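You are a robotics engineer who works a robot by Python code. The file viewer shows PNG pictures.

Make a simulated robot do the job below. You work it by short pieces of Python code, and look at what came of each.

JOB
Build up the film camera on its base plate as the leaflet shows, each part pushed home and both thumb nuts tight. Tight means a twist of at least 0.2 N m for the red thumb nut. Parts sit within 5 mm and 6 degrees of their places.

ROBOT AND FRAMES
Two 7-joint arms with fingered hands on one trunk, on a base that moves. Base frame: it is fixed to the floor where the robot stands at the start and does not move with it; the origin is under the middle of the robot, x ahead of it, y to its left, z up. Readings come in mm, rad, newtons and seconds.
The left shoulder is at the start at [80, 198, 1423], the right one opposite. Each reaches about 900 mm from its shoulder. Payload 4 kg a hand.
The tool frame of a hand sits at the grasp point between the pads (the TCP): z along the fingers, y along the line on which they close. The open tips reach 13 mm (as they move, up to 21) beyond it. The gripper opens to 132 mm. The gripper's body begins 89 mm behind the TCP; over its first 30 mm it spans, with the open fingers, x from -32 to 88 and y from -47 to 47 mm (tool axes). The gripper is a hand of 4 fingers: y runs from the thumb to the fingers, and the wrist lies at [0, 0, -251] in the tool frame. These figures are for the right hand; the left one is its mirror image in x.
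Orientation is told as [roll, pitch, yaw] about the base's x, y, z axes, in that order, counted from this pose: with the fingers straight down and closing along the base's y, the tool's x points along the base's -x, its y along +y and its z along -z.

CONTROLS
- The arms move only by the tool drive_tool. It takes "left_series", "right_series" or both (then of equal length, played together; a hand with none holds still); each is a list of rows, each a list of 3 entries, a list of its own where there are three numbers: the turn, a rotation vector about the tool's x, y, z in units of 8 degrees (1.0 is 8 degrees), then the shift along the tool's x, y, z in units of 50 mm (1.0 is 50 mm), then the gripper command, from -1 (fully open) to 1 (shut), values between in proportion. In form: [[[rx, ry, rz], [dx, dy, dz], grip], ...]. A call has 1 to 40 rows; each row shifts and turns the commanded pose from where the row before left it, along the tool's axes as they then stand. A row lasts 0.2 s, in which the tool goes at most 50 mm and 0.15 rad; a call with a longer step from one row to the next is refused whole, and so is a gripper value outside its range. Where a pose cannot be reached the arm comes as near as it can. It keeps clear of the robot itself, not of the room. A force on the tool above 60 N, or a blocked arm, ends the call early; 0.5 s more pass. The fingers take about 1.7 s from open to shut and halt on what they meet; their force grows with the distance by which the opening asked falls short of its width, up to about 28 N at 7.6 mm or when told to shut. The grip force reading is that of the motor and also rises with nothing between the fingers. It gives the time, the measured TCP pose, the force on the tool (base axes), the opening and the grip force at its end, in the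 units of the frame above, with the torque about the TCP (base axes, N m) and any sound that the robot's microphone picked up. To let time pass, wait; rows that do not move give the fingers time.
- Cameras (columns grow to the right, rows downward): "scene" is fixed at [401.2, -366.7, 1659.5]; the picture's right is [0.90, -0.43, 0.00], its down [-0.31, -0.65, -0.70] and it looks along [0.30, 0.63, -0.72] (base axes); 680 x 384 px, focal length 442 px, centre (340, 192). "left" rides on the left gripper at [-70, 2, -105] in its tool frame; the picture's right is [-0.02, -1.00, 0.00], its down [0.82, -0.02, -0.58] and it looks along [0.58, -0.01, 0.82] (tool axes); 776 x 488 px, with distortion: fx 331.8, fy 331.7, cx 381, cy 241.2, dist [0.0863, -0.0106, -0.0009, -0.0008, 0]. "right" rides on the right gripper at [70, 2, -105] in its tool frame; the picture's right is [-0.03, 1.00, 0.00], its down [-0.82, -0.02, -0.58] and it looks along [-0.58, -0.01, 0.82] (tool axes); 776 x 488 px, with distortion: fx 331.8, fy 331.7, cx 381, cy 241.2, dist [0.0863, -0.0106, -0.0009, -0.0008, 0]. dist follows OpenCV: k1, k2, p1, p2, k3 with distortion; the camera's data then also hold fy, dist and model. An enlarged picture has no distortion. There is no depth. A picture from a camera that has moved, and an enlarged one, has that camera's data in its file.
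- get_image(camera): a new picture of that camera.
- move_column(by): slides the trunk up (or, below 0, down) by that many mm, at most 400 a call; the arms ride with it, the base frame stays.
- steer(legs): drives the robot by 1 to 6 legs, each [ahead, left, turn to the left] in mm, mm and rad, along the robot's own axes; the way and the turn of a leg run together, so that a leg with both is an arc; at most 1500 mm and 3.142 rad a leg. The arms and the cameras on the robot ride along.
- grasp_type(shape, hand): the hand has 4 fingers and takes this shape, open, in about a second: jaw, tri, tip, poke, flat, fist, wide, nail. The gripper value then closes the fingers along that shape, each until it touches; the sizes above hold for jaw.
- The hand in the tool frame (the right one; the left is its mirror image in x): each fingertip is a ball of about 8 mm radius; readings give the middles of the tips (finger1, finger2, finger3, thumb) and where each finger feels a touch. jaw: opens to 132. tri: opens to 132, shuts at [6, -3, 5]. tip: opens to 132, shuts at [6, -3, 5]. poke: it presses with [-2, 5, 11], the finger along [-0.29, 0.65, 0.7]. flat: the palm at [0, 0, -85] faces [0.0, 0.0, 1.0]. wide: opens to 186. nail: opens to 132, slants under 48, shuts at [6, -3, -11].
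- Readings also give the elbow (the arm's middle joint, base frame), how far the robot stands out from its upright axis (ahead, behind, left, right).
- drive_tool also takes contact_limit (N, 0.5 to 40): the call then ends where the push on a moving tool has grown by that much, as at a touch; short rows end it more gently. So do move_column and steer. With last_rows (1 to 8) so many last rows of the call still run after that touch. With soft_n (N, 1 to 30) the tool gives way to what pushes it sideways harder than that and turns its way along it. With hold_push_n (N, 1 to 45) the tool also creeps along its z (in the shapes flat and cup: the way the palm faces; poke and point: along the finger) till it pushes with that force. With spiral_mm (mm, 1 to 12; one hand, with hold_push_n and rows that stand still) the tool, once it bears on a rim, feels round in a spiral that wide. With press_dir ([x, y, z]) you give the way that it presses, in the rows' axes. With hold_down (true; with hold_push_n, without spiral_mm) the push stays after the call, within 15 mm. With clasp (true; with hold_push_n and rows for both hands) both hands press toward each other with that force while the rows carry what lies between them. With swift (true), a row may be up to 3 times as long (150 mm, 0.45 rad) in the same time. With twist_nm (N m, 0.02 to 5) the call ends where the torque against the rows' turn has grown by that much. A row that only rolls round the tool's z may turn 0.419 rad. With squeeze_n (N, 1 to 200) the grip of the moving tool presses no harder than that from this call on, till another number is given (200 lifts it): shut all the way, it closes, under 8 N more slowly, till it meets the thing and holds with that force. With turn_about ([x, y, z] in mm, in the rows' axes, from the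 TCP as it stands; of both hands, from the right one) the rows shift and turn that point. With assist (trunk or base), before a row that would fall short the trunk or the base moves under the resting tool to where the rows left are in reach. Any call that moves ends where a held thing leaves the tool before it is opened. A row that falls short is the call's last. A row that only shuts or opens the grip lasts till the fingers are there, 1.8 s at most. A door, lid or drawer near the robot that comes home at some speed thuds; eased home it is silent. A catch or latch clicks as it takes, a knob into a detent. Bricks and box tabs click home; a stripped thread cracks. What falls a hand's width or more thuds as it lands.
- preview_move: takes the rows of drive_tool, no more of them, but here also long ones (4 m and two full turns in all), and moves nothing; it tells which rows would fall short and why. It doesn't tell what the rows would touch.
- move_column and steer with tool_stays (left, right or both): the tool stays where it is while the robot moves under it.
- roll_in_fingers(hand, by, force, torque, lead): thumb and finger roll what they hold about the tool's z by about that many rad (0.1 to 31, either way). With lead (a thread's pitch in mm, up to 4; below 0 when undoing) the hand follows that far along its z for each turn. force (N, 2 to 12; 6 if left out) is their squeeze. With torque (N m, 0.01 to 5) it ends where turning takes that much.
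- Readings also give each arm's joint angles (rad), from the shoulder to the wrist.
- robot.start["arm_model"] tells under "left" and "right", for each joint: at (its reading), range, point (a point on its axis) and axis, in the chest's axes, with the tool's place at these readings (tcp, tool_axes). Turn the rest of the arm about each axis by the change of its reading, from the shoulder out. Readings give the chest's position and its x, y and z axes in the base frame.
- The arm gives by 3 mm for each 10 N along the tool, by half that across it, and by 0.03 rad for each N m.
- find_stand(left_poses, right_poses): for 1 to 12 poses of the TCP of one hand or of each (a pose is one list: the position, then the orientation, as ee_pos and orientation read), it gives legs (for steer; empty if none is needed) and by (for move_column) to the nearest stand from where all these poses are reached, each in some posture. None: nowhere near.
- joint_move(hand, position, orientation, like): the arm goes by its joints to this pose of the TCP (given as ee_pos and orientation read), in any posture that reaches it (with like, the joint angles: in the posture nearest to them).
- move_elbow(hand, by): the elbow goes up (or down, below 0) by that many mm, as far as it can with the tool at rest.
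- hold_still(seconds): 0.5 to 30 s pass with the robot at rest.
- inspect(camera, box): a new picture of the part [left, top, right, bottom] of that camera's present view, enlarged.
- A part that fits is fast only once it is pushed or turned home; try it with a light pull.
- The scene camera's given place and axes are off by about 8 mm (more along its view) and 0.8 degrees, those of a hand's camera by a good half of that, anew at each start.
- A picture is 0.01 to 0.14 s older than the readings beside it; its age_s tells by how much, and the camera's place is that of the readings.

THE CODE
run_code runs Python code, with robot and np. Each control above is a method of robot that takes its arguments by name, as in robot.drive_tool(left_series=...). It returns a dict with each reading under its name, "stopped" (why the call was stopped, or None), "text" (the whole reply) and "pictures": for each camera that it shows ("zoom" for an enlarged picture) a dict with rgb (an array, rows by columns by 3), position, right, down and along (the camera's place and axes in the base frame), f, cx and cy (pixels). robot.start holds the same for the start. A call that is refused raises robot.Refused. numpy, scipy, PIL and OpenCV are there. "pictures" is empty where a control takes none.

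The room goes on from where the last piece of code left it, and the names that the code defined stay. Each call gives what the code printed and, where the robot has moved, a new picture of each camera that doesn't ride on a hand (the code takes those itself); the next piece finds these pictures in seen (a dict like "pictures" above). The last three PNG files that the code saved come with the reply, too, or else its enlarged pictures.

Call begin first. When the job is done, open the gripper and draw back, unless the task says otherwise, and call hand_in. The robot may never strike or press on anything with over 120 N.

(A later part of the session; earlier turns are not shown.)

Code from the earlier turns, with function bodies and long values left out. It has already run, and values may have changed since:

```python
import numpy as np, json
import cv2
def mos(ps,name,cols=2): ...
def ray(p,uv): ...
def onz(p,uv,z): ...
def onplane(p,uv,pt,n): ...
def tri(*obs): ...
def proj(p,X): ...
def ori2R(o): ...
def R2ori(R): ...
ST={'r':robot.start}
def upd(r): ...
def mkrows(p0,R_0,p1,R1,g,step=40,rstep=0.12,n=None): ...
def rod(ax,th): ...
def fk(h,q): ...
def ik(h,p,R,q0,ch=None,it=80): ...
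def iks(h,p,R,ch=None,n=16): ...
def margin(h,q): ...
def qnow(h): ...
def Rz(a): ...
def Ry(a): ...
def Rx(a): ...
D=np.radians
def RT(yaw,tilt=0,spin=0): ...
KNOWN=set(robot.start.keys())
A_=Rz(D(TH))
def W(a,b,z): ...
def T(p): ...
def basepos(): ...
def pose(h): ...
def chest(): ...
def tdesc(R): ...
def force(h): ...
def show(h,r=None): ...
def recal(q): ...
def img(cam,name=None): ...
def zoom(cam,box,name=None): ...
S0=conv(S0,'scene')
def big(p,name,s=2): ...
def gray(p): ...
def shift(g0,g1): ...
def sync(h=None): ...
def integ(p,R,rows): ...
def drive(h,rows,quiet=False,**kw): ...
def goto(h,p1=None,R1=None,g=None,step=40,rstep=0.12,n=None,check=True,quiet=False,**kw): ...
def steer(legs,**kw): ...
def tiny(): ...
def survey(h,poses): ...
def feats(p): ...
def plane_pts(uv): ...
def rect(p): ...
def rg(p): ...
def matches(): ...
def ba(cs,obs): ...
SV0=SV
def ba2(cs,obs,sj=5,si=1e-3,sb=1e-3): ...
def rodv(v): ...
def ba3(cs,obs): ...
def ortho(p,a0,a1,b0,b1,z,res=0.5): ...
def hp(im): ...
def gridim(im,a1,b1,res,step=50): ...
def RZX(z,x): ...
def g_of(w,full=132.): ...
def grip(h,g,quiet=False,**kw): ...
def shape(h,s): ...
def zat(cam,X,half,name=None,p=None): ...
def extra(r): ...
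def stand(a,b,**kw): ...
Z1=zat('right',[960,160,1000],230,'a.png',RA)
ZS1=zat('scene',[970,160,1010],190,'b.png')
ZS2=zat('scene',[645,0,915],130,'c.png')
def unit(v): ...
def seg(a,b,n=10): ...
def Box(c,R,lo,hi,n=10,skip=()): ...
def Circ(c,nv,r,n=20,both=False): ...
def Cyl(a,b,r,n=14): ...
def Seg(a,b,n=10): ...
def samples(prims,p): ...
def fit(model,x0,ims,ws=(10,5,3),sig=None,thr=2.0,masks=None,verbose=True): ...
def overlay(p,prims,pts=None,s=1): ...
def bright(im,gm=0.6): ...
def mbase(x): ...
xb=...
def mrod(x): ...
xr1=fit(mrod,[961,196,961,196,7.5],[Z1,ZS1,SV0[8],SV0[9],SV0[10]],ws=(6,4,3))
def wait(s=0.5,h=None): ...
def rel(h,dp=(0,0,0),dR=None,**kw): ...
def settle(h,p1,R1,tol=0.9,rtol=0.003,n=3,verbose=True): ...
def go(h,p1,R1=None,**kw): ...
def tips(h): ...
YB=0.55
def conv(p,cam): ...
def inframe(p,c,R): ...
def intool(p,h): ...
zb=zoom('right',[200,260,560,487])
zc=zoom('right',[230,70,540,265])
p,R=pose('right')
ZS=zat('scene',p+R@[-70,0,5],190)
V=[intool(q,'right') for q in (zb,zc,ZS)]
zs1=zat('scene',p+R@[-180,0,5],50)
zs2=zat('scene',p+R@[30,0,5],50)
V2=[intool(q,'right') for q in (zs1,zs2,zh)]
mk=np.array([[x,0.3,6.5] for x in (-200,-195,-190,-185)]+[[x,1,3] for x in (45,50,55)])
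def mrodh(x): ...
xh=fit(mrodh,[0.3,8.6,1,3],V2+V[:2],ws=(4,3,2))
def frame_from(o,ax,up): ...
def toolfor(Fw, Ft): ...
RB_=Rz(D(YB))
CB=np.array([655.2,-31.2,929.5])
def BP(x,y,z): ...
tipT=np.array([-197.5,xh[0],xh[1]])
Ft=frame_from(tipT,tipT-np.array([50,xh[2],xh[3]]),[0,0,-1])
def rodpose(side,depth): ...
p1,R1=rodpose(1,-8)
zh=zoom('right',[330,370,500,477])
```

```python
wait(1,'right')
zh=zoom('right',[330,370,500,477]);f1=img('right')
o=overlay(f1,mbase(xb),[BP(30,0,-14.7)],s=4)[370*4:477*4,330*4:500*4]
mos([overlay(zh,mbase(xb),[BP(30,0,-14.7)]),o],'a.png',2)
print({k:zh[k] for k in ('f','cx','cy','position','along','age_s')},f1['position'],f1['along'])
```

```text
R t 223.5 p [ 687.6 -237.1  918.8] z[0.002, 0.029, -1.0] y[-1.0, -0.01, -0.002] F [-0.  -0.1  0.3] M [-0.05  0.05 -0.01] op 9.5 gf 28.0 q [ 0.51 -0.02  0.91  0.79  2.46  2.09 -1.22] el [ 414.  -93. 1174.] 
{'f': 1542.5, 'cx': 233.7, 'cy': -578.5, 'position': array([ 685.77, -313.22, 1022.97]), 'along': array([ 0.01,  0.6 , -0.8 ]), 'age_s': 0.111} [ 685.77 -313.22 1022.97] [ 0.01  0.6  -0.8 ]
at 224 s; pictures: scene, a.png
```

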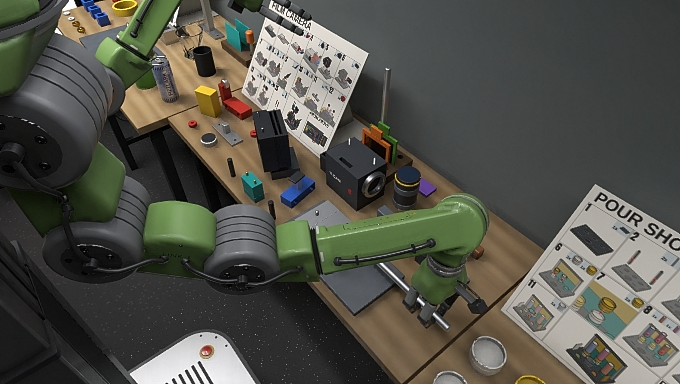

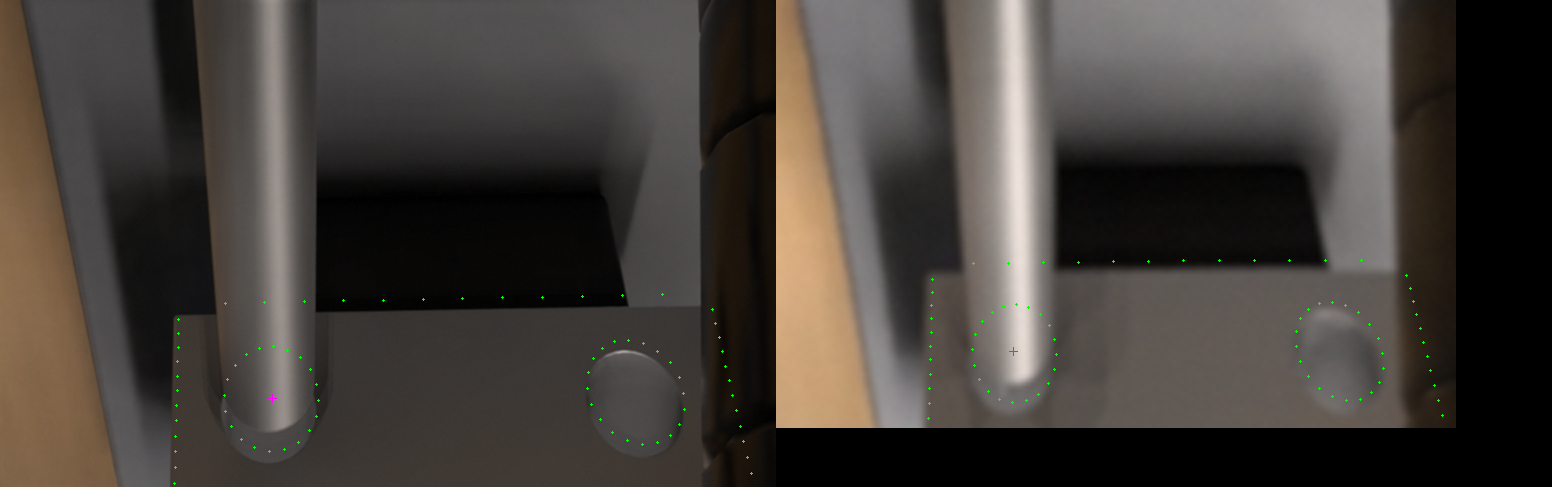

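```python
UB=RB_@np.array([0,1.,0]);UA=RB_@np.array([1.,0,0]);UZ=np.array([0,0,1.])
rel('right',UB*16+[0,0,0.3],contact_limit=4,step=2)
print(toolfor(pose('right'),(np.zeros(3),np.eye(3)))[0])
def partpt(h,x): 
    p,R=pose(h);return RB_.T@(p+R@np.array(x,float)-CB)
print('tip',partpt('right',tipT))
zh=zoom('right',[330,370,500,477],'a.png')
```

```text
R t 225.6 p [ 689.4 -222.1  918.2] z[-0.0, 0.029, -1.0] y[-1.0, -0.012, 0.0] F [ 0.5 -1.4 -0.1] M [ 0.01 -0.04  0.08] op 9.5 gf 28.2 q [ 0.48 -0.05  0.92  0.82  2.45  2.1  -1.2 ] el [ 415.  -88. 1173.] 
   extra: {'right_touch': [[18.4, 7.7, 3.9], [-17.9, 7.9, 5.4], [-18.0, -7.3, 4.1], [18.1, -7.0, 5.6]]}
[ 689.4  -222.13  918.2 ]
tip [ 31.64   6.41 -14.12]
at 226 s; pictures: scene, a.png
```

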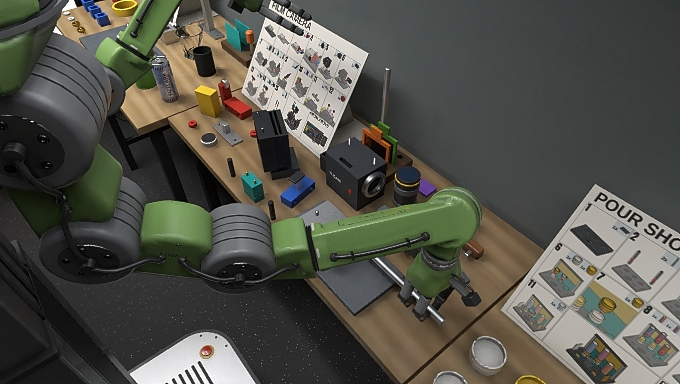

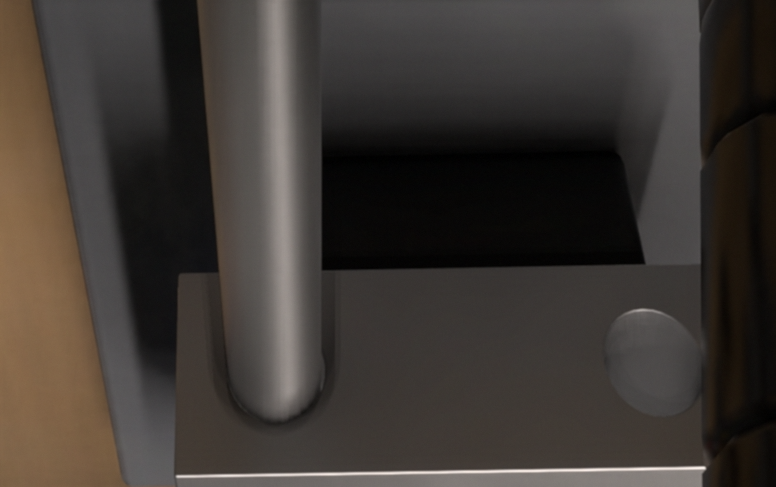

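```python
def mf(h,s=0.6):
    r=wait(s);k=h+'_mean force';return T(r[k] if k in r else r[h+'_force'])
def extra(r):
    e={k:v for k,v in r.items() if k not in KNOWN and 'joints allow' not in k and k!='stops so far' and 'mean force' not in k and not k.startswith('stopped in') and not k.endswith('_touch')}
    if e: print('   extra:',e)
rel('right',UB*15-UA*1.3,contact_limit=6,step=3);print('tip',partpt('right',tipT),mf('right'))
for i in range(4):
    r=rel('right',UB*17,contact_limit=7,step=4);print('tip',partpt('right',tipT),mf('right'))
    if r['stopped']:break
img('right','a.png')
```

```text
R t 227.3 p [ 687.6 -206.7  917.7] z[0.001, 0.027, -1.0] y[-1.0, -0.009, -0.001] F [-0.3 -0.5  0.2] M [ 0.05  0.02 -0.03] op 9.5 gf 28.0 q [ 0.46 -0.09  0.94  0.85  2.45  2.11 -1.18] el [ 408.  -79. 1168.] 
tip [ 30.57  21.88 -15.02] [-0.28 -0.14 -0.52]
R t 229.4 p [ 687.2 -189.   918.2] z[0.001, 0.027, -1.0] y[-1.0, -0.009, -0.001] F [ 1.2 -0.5 -0.7] M [-0.   -0.01  0.03] op 9.5 gf 28.1 q [ 0.42 -0.12  0.95  0.87  2.44  2.12 -1.15] el [ 406.  -71. 1167.] 
tip [ 30.39  39.56 -14.52] [-0.09  0.41 -0.55]
R t 231.4 p [ 686.8 -169.9  919.3] z[0.002, 0.026, -1.0] y[-1.0, -0.011, -0.002] F [-0.5  0.4 -0.6] M [-0.05  0.03 -0.06] op 9.4 gf 28.2 q [ 0.38 -0.16  0.97  0.91  2.43  2.13 -1.12] el [ 397.  -62. 1163.] 
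tip [ 29.77  58.7  -13.62] [ 0.46 -0.18 -0.8 ]
R t 233.3 p [ 687.4 -154.8  919.7] z[0.002, 0.026, -1.0] y[-1.0, -0.011, -0.002] F [ 0.4 -0.7 -0.6] M [-0.06  0.   -0.03] op 9.4 gf 27.6 q [ 0.35 -0.18  0.98  0.93  2.43  2.14 -1.09] el [ 395.  -59. 1162.] 
tip [ 30.48  73.78 -13.22] [ 0.81 -0.39 -0.26]
R t 235.3 p [ 686.4 -150.1  919.6] z[0.001, 0.024, -1.0] y[-1.0, -0.011, -0.001] F [ 1.8 -4.4 -1.8] M [-0.07 -0.03 -0.05] op 9.4 gf 27.8 q [ 0.33 -0.19  0.98  0.94  2.42  2.14 -1.08] el [ 393.  -55. 1160.] STOP stopped in row 5 (right hand): the force on the tool changed by as much as was asked; the commanded pose now lies on the row's line, as far along as the tool got
tip [ 29.58  78.43 -13.71] [ 1.61 -3.89 -0.81]
at 236 s; pictures: scene, a.png
```

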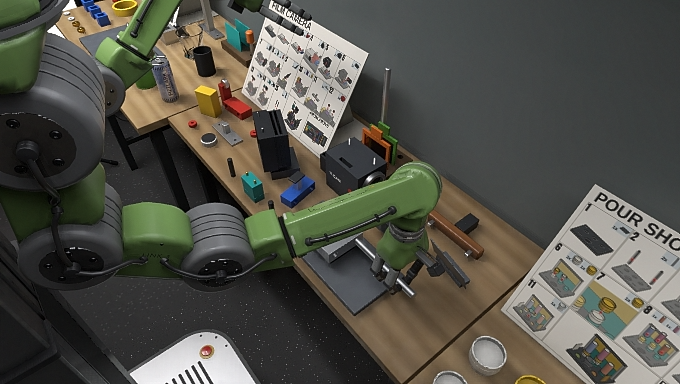

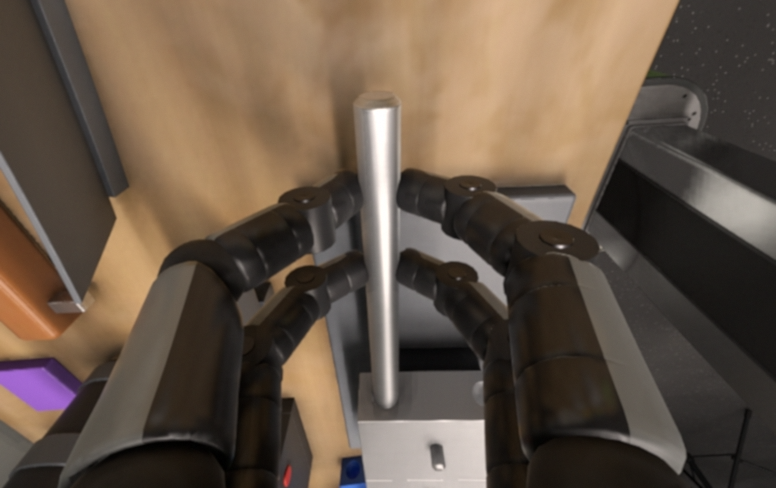

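```python
r=rel('right',UB*4,contact_limit=9,step=1);print('tip',partpt('right',tipT),mf('right'))
for i in range(3):
    r=rel('right',-UB*1.8,contact_limit=8,step=1,quiet=True);extra(r);print('tip',partpt('right',tipT),mf('right'))
def mplate(x):
    R=Rz(D(x[2]));return [Box(np.array([x[0],x[1],x[3]]),R,[-x[4]/2,-x[5]/2,-12],[x[4]/2,x[5]/2,0],14)]
xp0=fit(mplate,[655,0,0.55,881,140,280],[ZS2,SV0[10],SV0[11],SV0[12],S0],ws=(8,5,3,2))
ZS=zat('scene',[655,-60,900],170)
xp1=fit(mplate,xp0,[ZS],sig=[5,5,2,.01,.01,.01],ws=(6,3,2))
mos([overlay(ZS,mplate(xp0))],'a.png',1)
```

```text
R t 237.1 p [ 686.9 -149.8  919.6] z[0.002, 0.021, -1.0] y[-1.0, -0.01, -0.002] F [  0.5 -11.1  -0.5] M [-0.07  0.01  0.04] op 9.4 gf 27.7 q [ 0.32 -0.19  0.98  0.94  2.42  2.14 -1.07] el [ 392.  -54. 1162.] 
tip [ 30.28  78.71 -14.3 ] [  0.15 -11.02  -0.62]
tip [ 29.86  78.72 -14.01] [ 0.67 -8.73 -0.59]
tip [ 29.81  78.53 -13.81] [ 0.93 -5.87 -0.16]
tip [ 28.48  78.1  -15.01] [ 0.94 -2.53  0.44]
fit [654.97  -0.3    0.83 873.   137.71 276.32] sd [0.1  0.13 0.06 0.31 0.19 0.33] n 378 inl 313
fit [654.65  -1.82   0.92 873.   137.71 276.32] sd [0.12 0.12 0.1  0.01 0.01 0.01] n 67 inl 56
at 242 s; pictures: scene, a.png
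```

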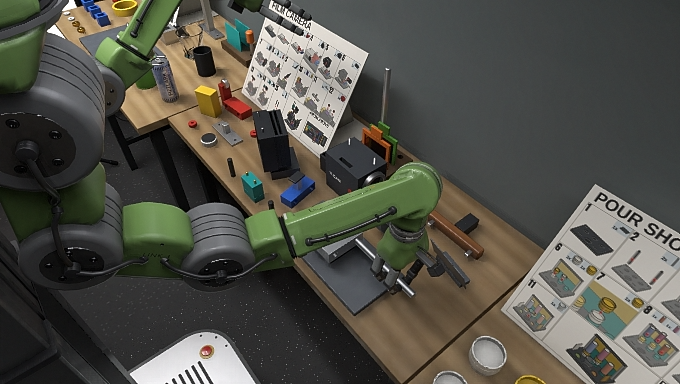

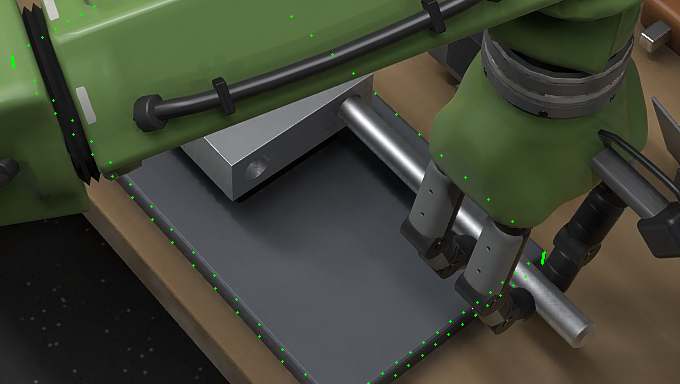

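```python
for i in range(3):
    r=rel('right',-UB*2,contact_limit=4,step=1,quiet=True);extra(r);print('tip',partpt('right',tipT),mf('right'))
tiny()
```

```text
tip [ 28.76  77.94 -14.82] [0.34 1.38 1.12]
tip [ 29.22  76.58 -14.02] [-0.34 -0.22 -0.25]
tip [ 31.23  73.08 -13.52] [-0.46 -0.1  -0.58]
at 246 s; pictures: scene, t.png
```

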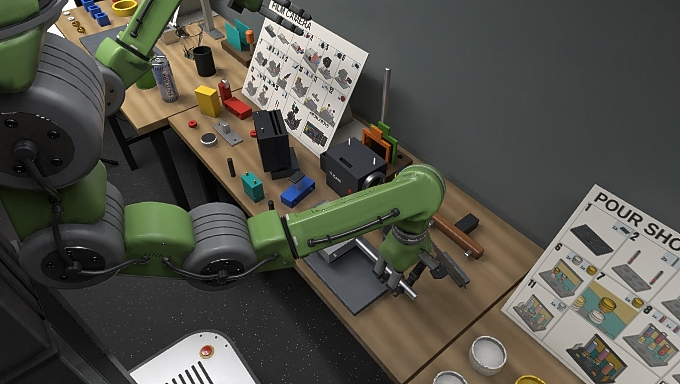

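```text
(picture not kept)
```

```python
r=rel('right',UB*14,contact_limit=7,step=2);print('tip',partpt('right',tipT),mf('right'))
rel('right',-UB*1,check=False,quiet=True)
grip('right',g_of(42));sync('right')
rel('right',[0,0,60],step=20,quiet=True)
goto('right',[700,-100,1130],RT(60,20,0),quiet=True)
ZR1=zat('scene',[685,-110,915],170,'b.png')
goto('right',[780,80,1170],RT(0,50,-130),quiet=True)
goto('right',[860,196,1150],RT(0,80,-180),quiet=True)
go('right',[900,196.5,1068],RT(0,90,-180))
wait()
Z4=zoom('right',[230,90,540,290],'a.png');ZS=zat('scene',[900,196,1030],220)
xr1=fit(mrod,xr1,[Z1,ZS1,Z4,ZS],ws=(6,4,3))
```

```text
R t 247.4 p [ 685.8 -149.5  918.8] z[0.003, 0.021, -1.0] y[-1.0, -0.01, -0.003] F [-0.1 -2.6  0.7] M [ 0.03  0.02 -0.01] op 9.4 gf 28.2 q [ 0.33 -0.19  0.97  0.94  2.42  2.14 -1.07] el [ 390.  -57. 1160.] STOP stopped in row 6 (right hand): the force on the tool changed by as much as was asked; the commanded pose now lies on the row's line, as far along as the tool got
tip [ 29.12  79.   -15.1 ] [-0.01 -3.32  0.25]
R t 249.6 p [ 688.  -148.8  918.7] z[0.002, 0.024, -1.0] y[-1.0, -0.011, -0.002] F [ 0.8 -0.1 -0.4] M [0.02 0.01 0.  ] op 42.3 gf 0.0 q [ 0.33 -0.18  0.97  0.94  2.42  2.14 -1.07] el [ 392.  -56. 1161.] 
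R t 261.0 p [ 900.2  198.6 1070.3] z[1.0, -0.005, 0.004] y[-0.005, -1.0, -0.007] F [-0.1  0.6 -0.7] M [0.01 0.01 0.  ] op 42.8 gf 0.2 q [-0.54  0.13  0.26  1.14  1.33  0.64 -0.07] el [ 388.   43. 1120.] 
fit [962.75 197.23 961.89 196.42   7.33] sd [0.32 0.11 0.32 0.13 0.05] n 109 inl 93
at 262 s; pictures: scene, b.png, a.png
```

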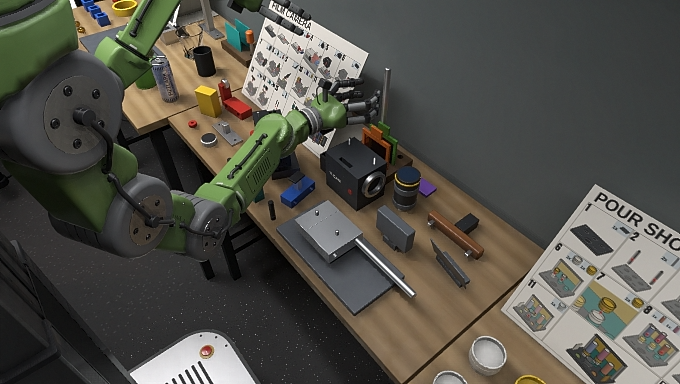

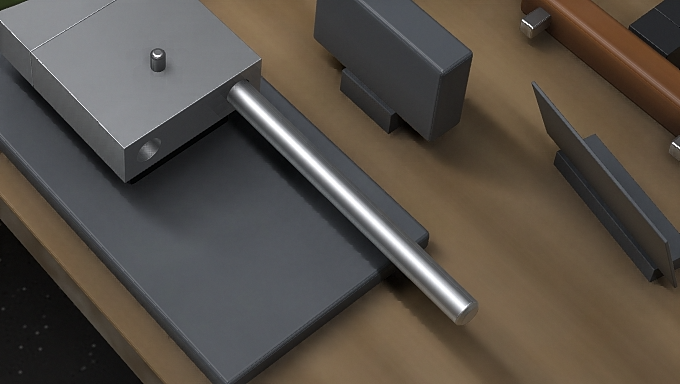

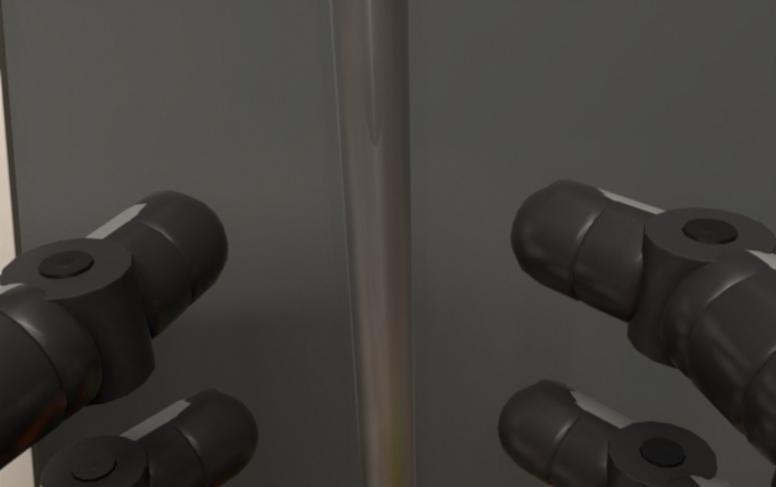

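```python
Rg=RT(15,90,-180);pg=np.array([962.3,196.8,1068])-Rg[:,2]*5
goto('right',pg-Rg[:,2]*55,Rg,g=g_of(32),quiet=True)
settle('right',pg-Rg[:,2]*55,Rg)
r=rel('right',Rg[:,2]*55,contact_limit=4,step=15)
assert not r['stopped']
settle('right',pg,Rg)
r=grip('right',1);print(r.get('right_touch'))
r=rel('right',[0,0,45],contact_limit=8,step=10)
assert not r['stopped']
rel('right',[0,0,120],step=25,quiet=True)
goto('right',[840,60,1240],RT(0,80,-175),quiet=True)
goto('right',[760,-60,1200],RT(0,45,-130),quiet=True)
goto('right',[700,-130,1100],RT(90,0,0),quiet=True)
goto('right',[700,-120,1050],RT(150,0,0),quiet=True)
wait(1,'right');print(ST['r'].get('right_touch'))
def rodlook():
    p,R=pose('right')
    V=[intool(q,'right') for q in (zat('scene',p+R@[-180,0,5],50),zat('scene',p+R@[-20,0,5],50),zoom('right',[320,405,450,487]),zoom('right',[200,260,560,487]),zoom('right',[230,70,540,265]))]
    return V
V=rodlook()
def mrodh2(x): return [Cyl([x[4],x[0],x[1]],[x[4]+245.5,x[2],x[3]],7.5,30),Circ([x[4],x[0],x[1]],[-1,0,0],7.5,24,True),Circ([x[4]+246,x[2],x[3]],[1,0,0],7.5,24,True)]
xh=fit(mrodh2,[0.3,7,1,3,-196.5],V,ws=(12,8,4,3,2))
mos([cv2.resize(overlay(q,mrodh2(xh)),None,fx=.66,fy=.66,interpolation=cv2.INTER_AREA) for q in (V[0],V[2],V[4])],'a.png',3)
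```

```text
R t 264.5 p [ 907.1  180.9 1067. ] z[0.963, 0.268, -0.002] y[0.268, -0.963, -0.003] F [-0.7  0.4 -0.3] M [ 0.02  0.01 -0.01] op 31.9 gf 0.1 q [-0.34  0.08  0.21  1.27  1.38  0.09  0.15] el [ 373.   12. 1110.] 
R t 267.2 p [ 959.3  193.9 1068.2] z[0.965, 0.264, -0.003] y[0.264, -0.965, -0.004] F [-0.2  0.1  0.8] M [-0.01  0.    0.01] op 31.9 gf 0.1 q [-0.33  0.45 -0.19  1.25  0.83  0.1   0.69] el [ 428.   27. 1118.] 
R t 269.9 p [ 957.6  194.6 1067.5] z[0.967, 0.253, -0.002] y[0.253, -0.967, -0.004] F [-0.6  0.8  0.4] M [ 0.01  0.03 -0.02] op 31.9 gf 0.1 q [-0.33  0.43 -0.17  1.25  0.99  0.11  0.54] el [ 430.   30. 1119.] 
R t 271.6 p [ 957.5  194.8 1067.2] z[0.967, 0.255, -0.003] y[0.255, -0.967, -0.004] F [-0.1  0.3  0. ] M [ 0.02 -0.    0.  ] op 11.6 gf 28.4 q [-0.33  0.43 -0.17  1.25  0.99  0.11  0.53] el [ 425.   28. 1121.] 
[[17.0, 8.1, 3.8], [-17.7, 7.8, 4.3], [-17.8, -6.4, 4.8], [19.6, -6.2, 4.3]]
R t 273.8 p [ 957.9  195.2 1113.1] z[0.966, 0.257, -0.006] y[0.257, -0.966, -0.005] F [ 1.3 -0.2 -1.2] M [-0.01  0.02  0.02] op 11.6 gf 28.3 q [-0.34  0.08  0.6   0.88  1.55  0.1  -0.02] el [ 427.   29. 1152.] 
R t 279.8 p [ 771.3  -49.8 1204.3] z[0.76, -0.027, -0.65] y[-0.465, -0.721, -0.514] F [-0.3  0.6  0. ] M [-0.04 -0.02  0.03] op 11.6 gf 27.5 q [ 0.08 -0.77  1.65  1.38  2.67  1.67 -1.37] el [ 322.  -25. 1204.] STOP stopped in row 9 (right hand): the arm was blocked (arm near the robot's body); the commanded pose is now the measured one
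R t 286.3 p [ 700.7 -117.1 1050.2] z[-0.001, 0.002, -1.0] y[-0.503, -0.864, -0.001] F [-0.3  0.6 -0.9] M [ 0.   -0.03  0.01] op 12.2 gf 28.3 q [ 0.24 -0.3   1.67  0.52  2.22  2.41 -2.19] el [ 405.  -49. 1242.] 
[[18.3, 9.1, 3.1], [-17.1, 7.6, 3.6], [-18.0, -7.2, 4.1], [17.7, -5.9, 2.6]]
fit [  -0.03    9.46    2.62    5.97 -197.87] sd [0.03 0.1  0.06 0.21 0.07] n 173 inl 103
at 286 s; pictures: scene, a.png
```

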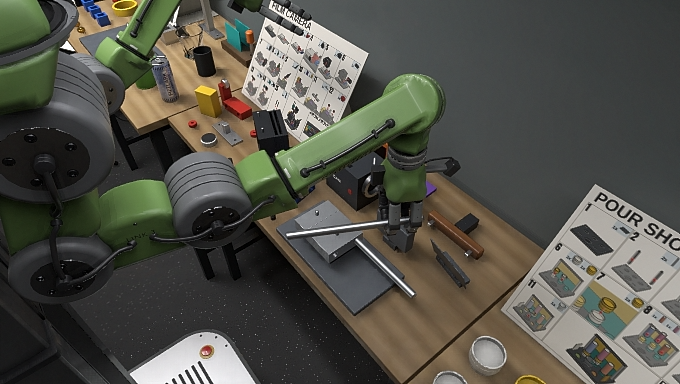

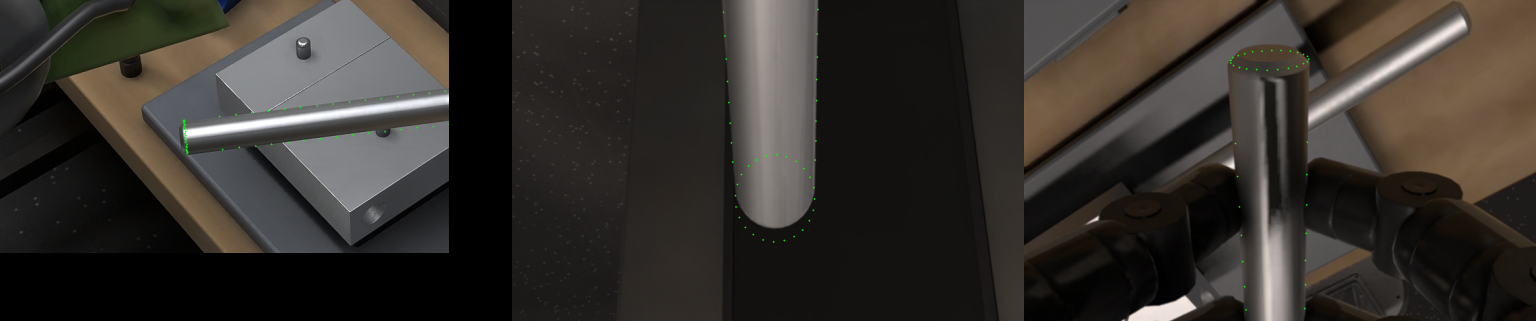

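```python
xh=fit(mrodh2,[-0.1,11.7,2.0,2,-197.3],V,ws=(4,3,2))
o1=[cv2.resize(overlay(q,mrodh2(xh)),None,fx=.66,fy=.66,interpolation=cv2.INTER_AREA) for q in (V[0],V[2],V[4])]
tipT=np.array([xh[4]-2,xh[0],xh[1]]);Ft=frame_from(tipT,tipT-np.array([50,xh[2],xh[3]]),[0,0,-1])
CB=np.array([655.2,-31.0,930.0])
p1,R1=rodpose(-1,-8);print(p1)
goto('right',[660,-200,1030],RT(100,0,0),quiet=True)
goto('right',p1+[0,-20,60],R1,quiet=True)
goto('right',p1+[0,-10,0],R1,quiet=True,step=20)
go('right',p1,R1,step=5);wait()
zh=zoom('right',[310,380,480,487]);
mos(o1,'a.png',3);mos([overlay(zh,mbase(xb),[BP(-30,0,-14.7)]),],'b.png',1);print(partpt('right',tipT))
```

```text
fit [   0.01   11.4     2.38   -0.81 -197.22] sd [0.03 0.05 0.05 0.15 0.06] n 220 inl 163
[ 629.09 -238.79  916.94]
R t 293.4 p [ 628.6 -239.1  916.8] z[-0.005, 0.053, -0.999] y[-1.0, -0.012, 0.004] F [ 0.4 -0.2 -0.9] M [-0.05  0.04 -0.01] op 12.1 gf 28.0 q [ 0.6  -0.27  1.14  0.81  2.46  2.11 -1.33] el [ 376.  -81. 1175.] 
[-29.84  -8.12 -14.43]
at 294 s; pictures: scene, a.png, b.png
```

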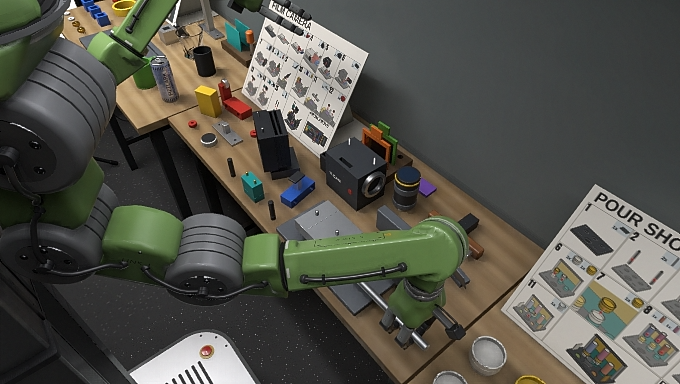

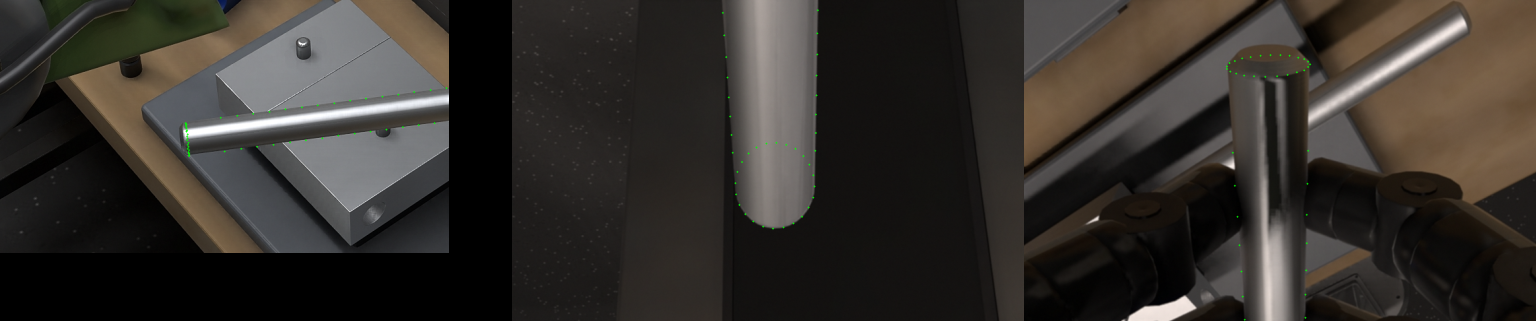

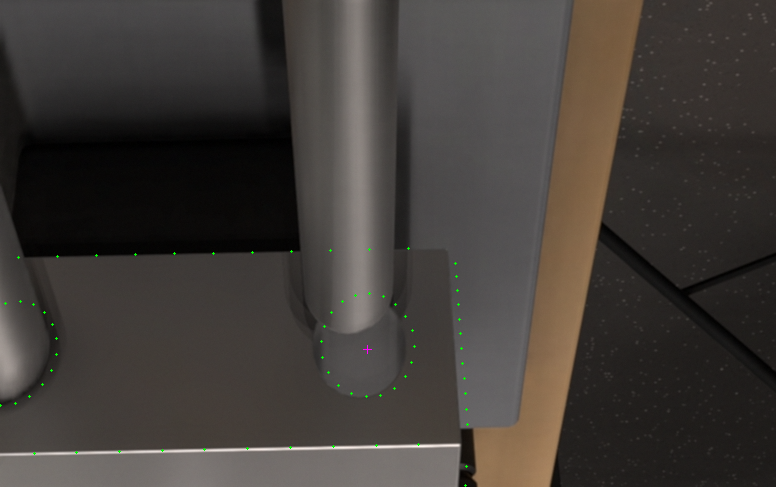

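```python
print(ST['r'].get('right_touch'),ST['r']['right_fingertips'])
V=[intool(q,'right') for q in (zoom('right',[320,395,450,477]),zoom('right',[200,260,560,487]),zoom('right',[230,70,540,265]))]
def mrodh3(x): return mrodh2(list(x)+[-197.2])
xh2=fit(mrodh3,[0,16,2.4,-2],V,ws=(10,6,4,3,2))
mos([cv2.resize(overlay(q,mrodh3(xh2)),None,fx=.66,fy=.66,interpolation=cv2.INTER_AREA) for q in V],'a.png',3)
```

```text
[[17.5, 8.3, 3.5], [-17.7, 8.0, 4.2], [-17.9, -7.5, 4.3], [18.4, -7.0, 0.9]] [[17.8, 11.1, 4.0], [-17.7, 11.5, 5.3], [-17.9, -11.2, 4.0], [19.0, -10.8, 4.1]]
fit [-0.52 15.52  0.65 -5.2 ] sd [0.05 0.14 0.06 0.17] n 77 inl 46
at 294 s; pictures: a.png
```

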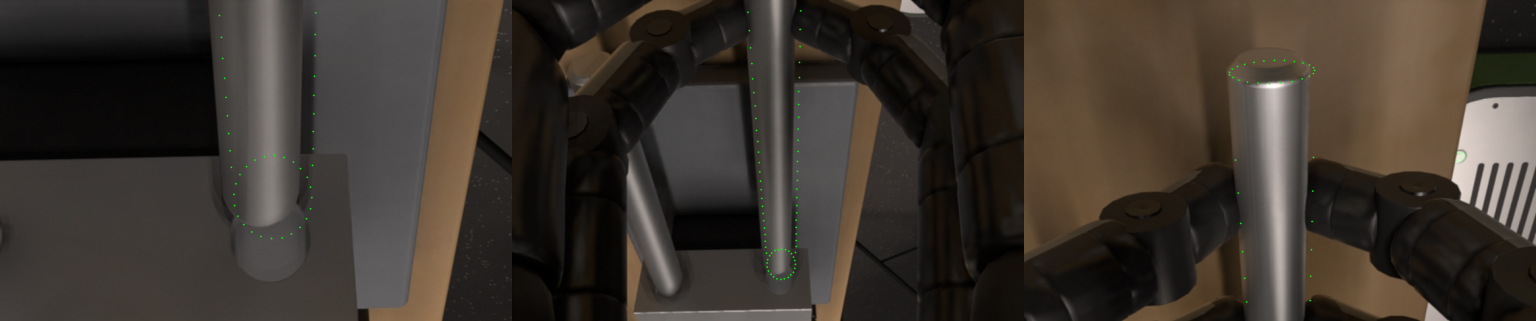

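```python
xh2=fit(mrodh3,[-2.1,17.6,1.2,-4],V,ws=(4,3,2))
o1=[cv2.resize(overlay(q,mrodh3(xh2)),None,fx=.66,fy=.66,interpolation=cv2.INTER_AREA) for q in V]
tipT=np.array([-199,xh2[0],xh2[1]]);Ft=frame_from(tipT,tipT-np.array([50,xh2[2],xh2[3]]),[0,0,-1])
p1,R1=rodpose(-1,-5);p1=p1+[1.0,0,0.5];print(p1)
p,R=pose('right')
rel('right',p1-p,R1@R.T,step=5,check=False)
zh=zoom('right',[310,370,480,477]);print(partpt('right',tipT),ST['r'].get('right_touch'))
mos(o1,'a.png',3);mos([overlay(zh,mbase(xb),[BP(-30,0,-14.7)]),],'b.png',1)
```

```text
fit [-2.81 17.7  -0.21 -4.79] sd [0.03 0.06 0.05 0.17] n 128 inl 101
[ 627.44 -236.09  915.53]
R t 294.5 p [ 627.4 -236.6  916.8] z[-0.001, 0.088, -0.996] y[-1.0, -0.015, -0.0] F [-0.1  0.  -0.2] M [-0.04 -0.02 -0.02] op 12.1 gf 27.9 q [ 0.62 -0.27  1.14  0.8   2.48  2.13 -1.35] el [ 374.  -82. 1170.] 
[-28.05  -5.48 -13.34] [[17.6, 8.6, 3.2], [-17.6, 8.0, 4.4], [-17.9, -7.6, 4.8], [18.3, -7.4, 1.7]]
at 295 s; pictures: scene, a.png, b.png
```

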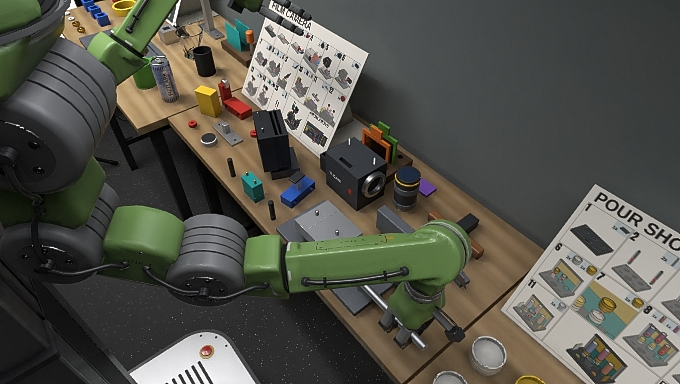

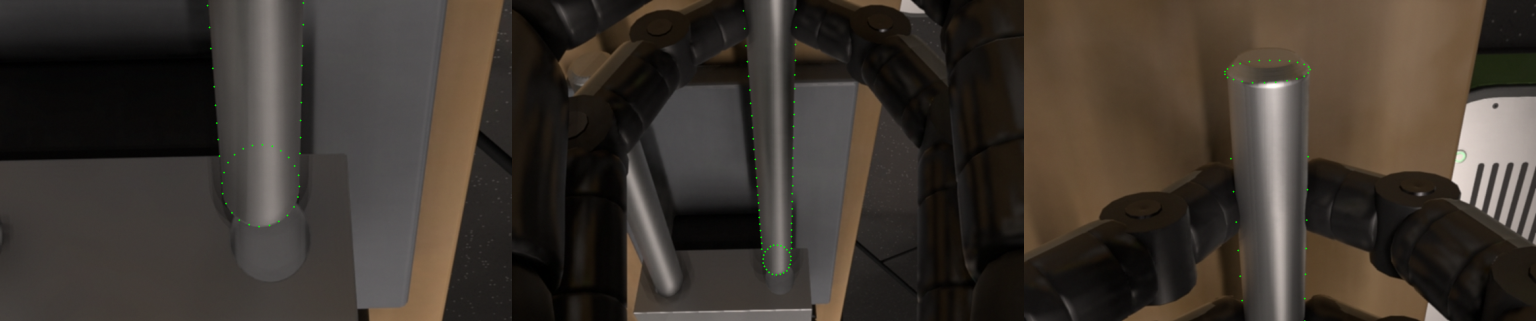

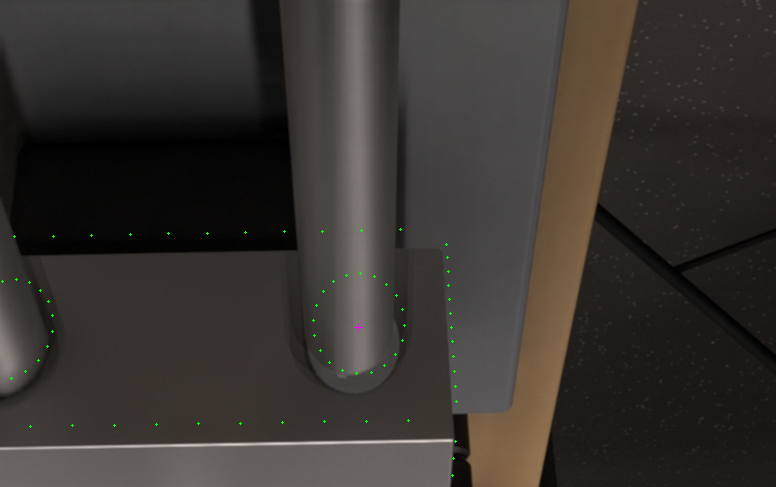

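```python
z0=zoom('right',[310,370,480,477])
r=rel('right',UB*14+[-0.5,0,0],contact_limit=4,step=2,check=False);print(partpt('right',tipT),ST['r'].get('right_touch'))
zh=zoom('right',[310,360,480,467])
mos([overlay(z0,mbase(xb)),overlay(zh,mbase(xb),[BP(-30,0,-14.7)])],'b.png',2)
```

```text
R t 296.4 p [ 626.9 -222.6  915.2] z[-0.001, 0.088, -0.996] y[-1.0, -0.015, -0.0] F [-0.2 -1.1 -0.6] M [-0.04  0.02  0.01] op 12.1 gf 27.5 q [ 0.59 -0.3   1.15  0.83  2.48  2.14 -1.33] el [ 369.  -76. 1176.] 
[-28.33   8.52 -14.94] [[17.9, 7.5, 3.5], [-17.7, 8.1, 4.0], [-18.6, -6.6, 4.1], [17.6, -7.2, 1.5]]
at 296 s; pictures: scene, b.png
```

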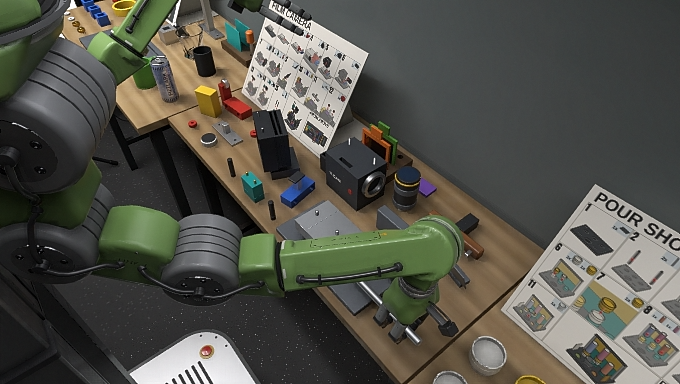

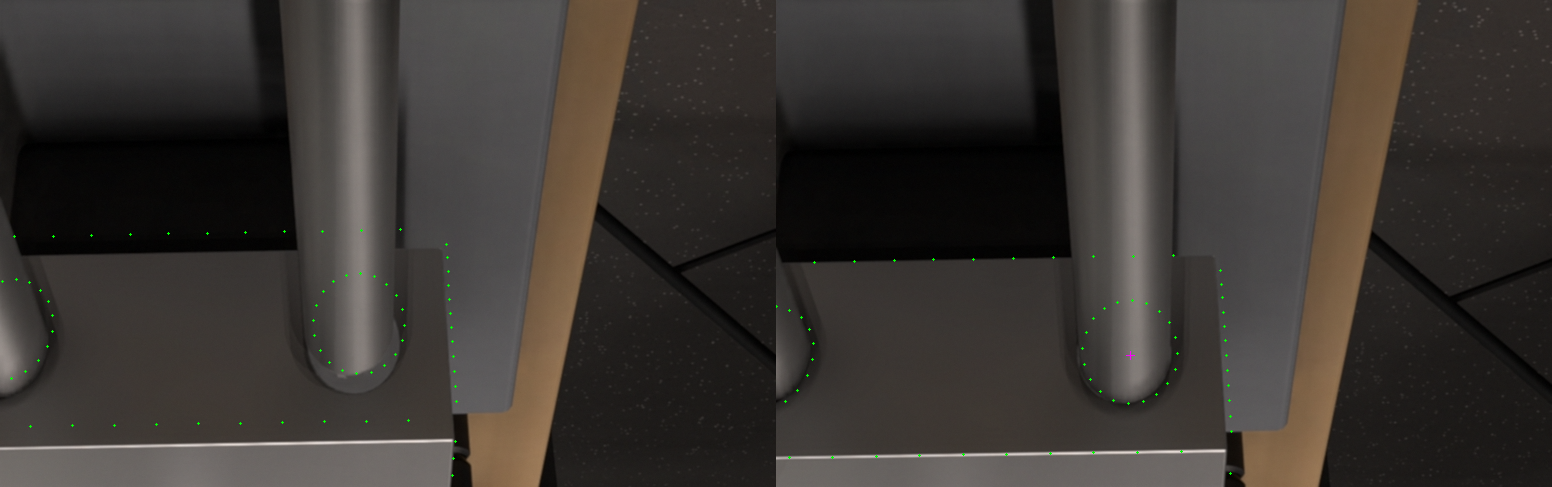

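```python
for i in range(5):
    r=rel('right',UB*20,contact_limit=7,step=4,check=False,quiet=True);print('tip',partpt('right',tipT),force('right'),ST['r'].get('right_touch'))
    if r['stopped']:break
print(mf('right'))
if partpt('right',tipT)[1]>75:
    grip('right',g_of(36));sync('right')
    rel('right',[0,0,70],step=20,quiet=True);wait()
img('right','a.png')
```

```text
tip [-28.95  28.16 -13.84] [-0.1   0.02 -0.2 ] [[18.2, 7.7, 2.9], [-17.3, 7.9, 4.4], [-17.6, -7.0, 3.7], [17.3, -5.5, 2.1]]
tip [-28.62  45.92 -12.54] [-0.36 -0.63 -0.6 ] [[17.9, 7.1, 3.0], [-17.5, 8.1, 4.3], [-18.3, -7.0, 3.8], [18.2, -6.1, 1.6]]
tip [-29.4   68.08 -13.54] [ 1.85 -1.27 -1.5 ] [[17.7, 6.7, 3.3], [-18.3, 7.3, 3.2], [-18.1, -7.3, 4.0], [19.0, -7.1, 2.1]]
R t 302.6 p [ 625.7 -152.   916.7] z[0.001, 0.083, -0.997] y[-1.0, -0.017, -0.002] F [ 2.1 -4.2  0.1] M [ 0.05 -0.02 -0.07] op 11.6 gf 27.9 q [ 0.43 -0.47  1.19  0.98  2.48  2.15 -1.18] el [ 343.  -44. 1164.] STOP stopped in row 5 (right hand): the force on the tool changed by as much as was asked; the commanded pose now lies on the row's line, as far along as the tool got
tip [-29.26  79.09 -14.44] [ 2.07 -4.2   0.1 ] [[18.7, 7.4, 2.3], [-17.9, 7.4, 2.7], [-18.5, -6.9, 4.5], [19.4, -6.8, 2.2]]
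[ 3.78 -2.61  0.53]
R t 305.4 p [ 623.8 -151.5  915.5] z[0.0, 0.089, -0.996] y[-1.0, -0.02, -0.002] F [ 1.  -1.1 -0.4] M [ 0.01 -0.   -0.01] op 35.2 gf 0.0 q [ 0.43 -0.47  1.19  0.98  2.47  2.15 -1.18] el [ 341.  -48. 1166.]
at 307 s; pictures: scene, a.png
```

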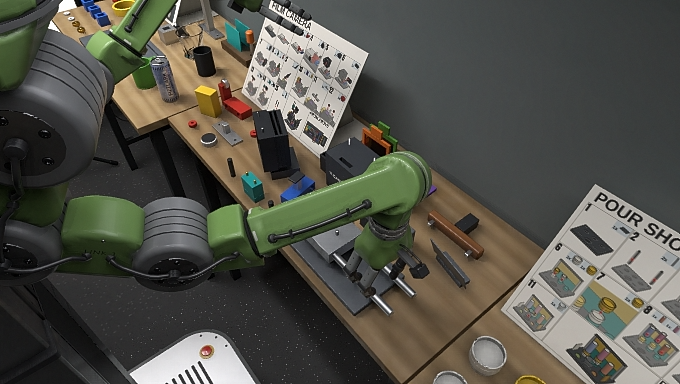

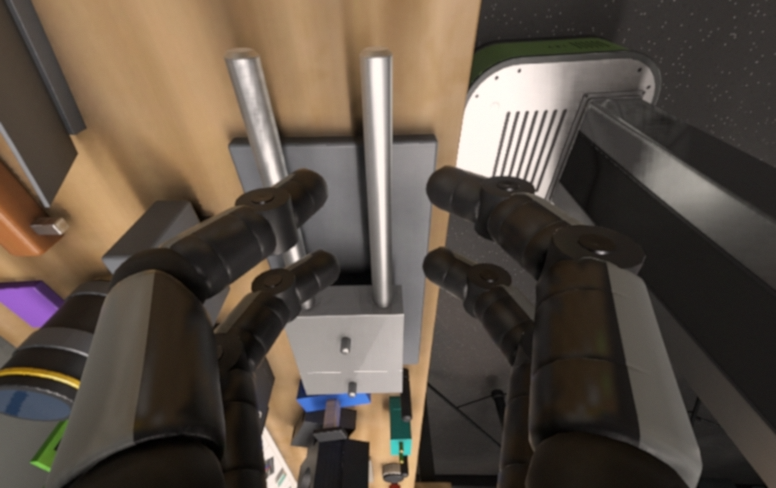

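```python
ZE1=zoom('right',[170,20,470,210])
goto('right',[680,-150,1080],RT(20,10,0),quiet=True);goto('right',[680,-150,1000],RT(-70,5,0),quiet=True);wait()
ZE2=zat('right',[656,-160,915],110)
goto('right',[740,-60,1180],RT(0,30,0),quiet=True);wait()
ZE3=zat('scene',[656,-130,915],130)
def mrods(x):
    o=[]
    for k,s in enumerate((-30,30)):
        a=BP(s,0,-14.9);e=BP(*x[3*k:3*k+3]);o+=[Cyl(a+(e-a)*0.05,e,7.5,24),Circ(e,-UB,7.5,20,True)]
    return o
xe=fit(mrods,[-30,-168,-15.5,30,-168,-15.5],[ZE1,ZE2,ZE3],ws=(8,5,3,2))
mos([cv2.resize(overlay(q,mrods(xe)),None,fx=.66,fy=.66,interpolation=cv2.INTER_AREA) for q in (ZE1,ZE2,ZE3)],'a.png',3)
goto('left',[770,590,1200],RT(0,40),quiet=True)
stand(170,430)
go('left',[720,620,1100],RT(0,35));wait()
LA=img('left');ZA=zat('left',[700,620,890],130,'b.png',LA)
go('left',[700,600,1060],RT(0,60));wait()
ZB=zat('left',[745,630,905],95,'c.png')
```

```text
fit [ -29.29 -166.78  -18.12   30.07 -167.82  -17.32] sd [0.06 0.08 0.21 0.12 0.12 0.26] n 225 inl 164
base [164.42 436.37   0.21] None chest [ 171.93  437.23 1419.  ]
L t 325.7 p [ 718.9  617.5 1100.7] z[0.572, 0.002, -0.82] y[-0.002, 1.0, 0.002] F [ 0.4 -0.1 -0.3] M [-0.   -0.02 -0.05] op 131.9 gf 0.1 q [-0.04 -0.66  1.46  1.3   0.54 -1.81  2.17] el [ 292.  630. 1177.] 
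L t 329.3 p [ 700.3  600.9 1058.6] z[0.869, 0.005, -0.494] y[-0.006, 1.0, 0.0] F [ 0.5 -0.4  1.2] M [ 0.01  0.05 -0.02] op 131.9 gf 0.0 q [-0.14 -0.92  1.08  1.66  0.06 -0.91  2.01] el [ 179.  645. 1146.]
at 330 s; pictures: scene, a.png, b.png, c.png
```

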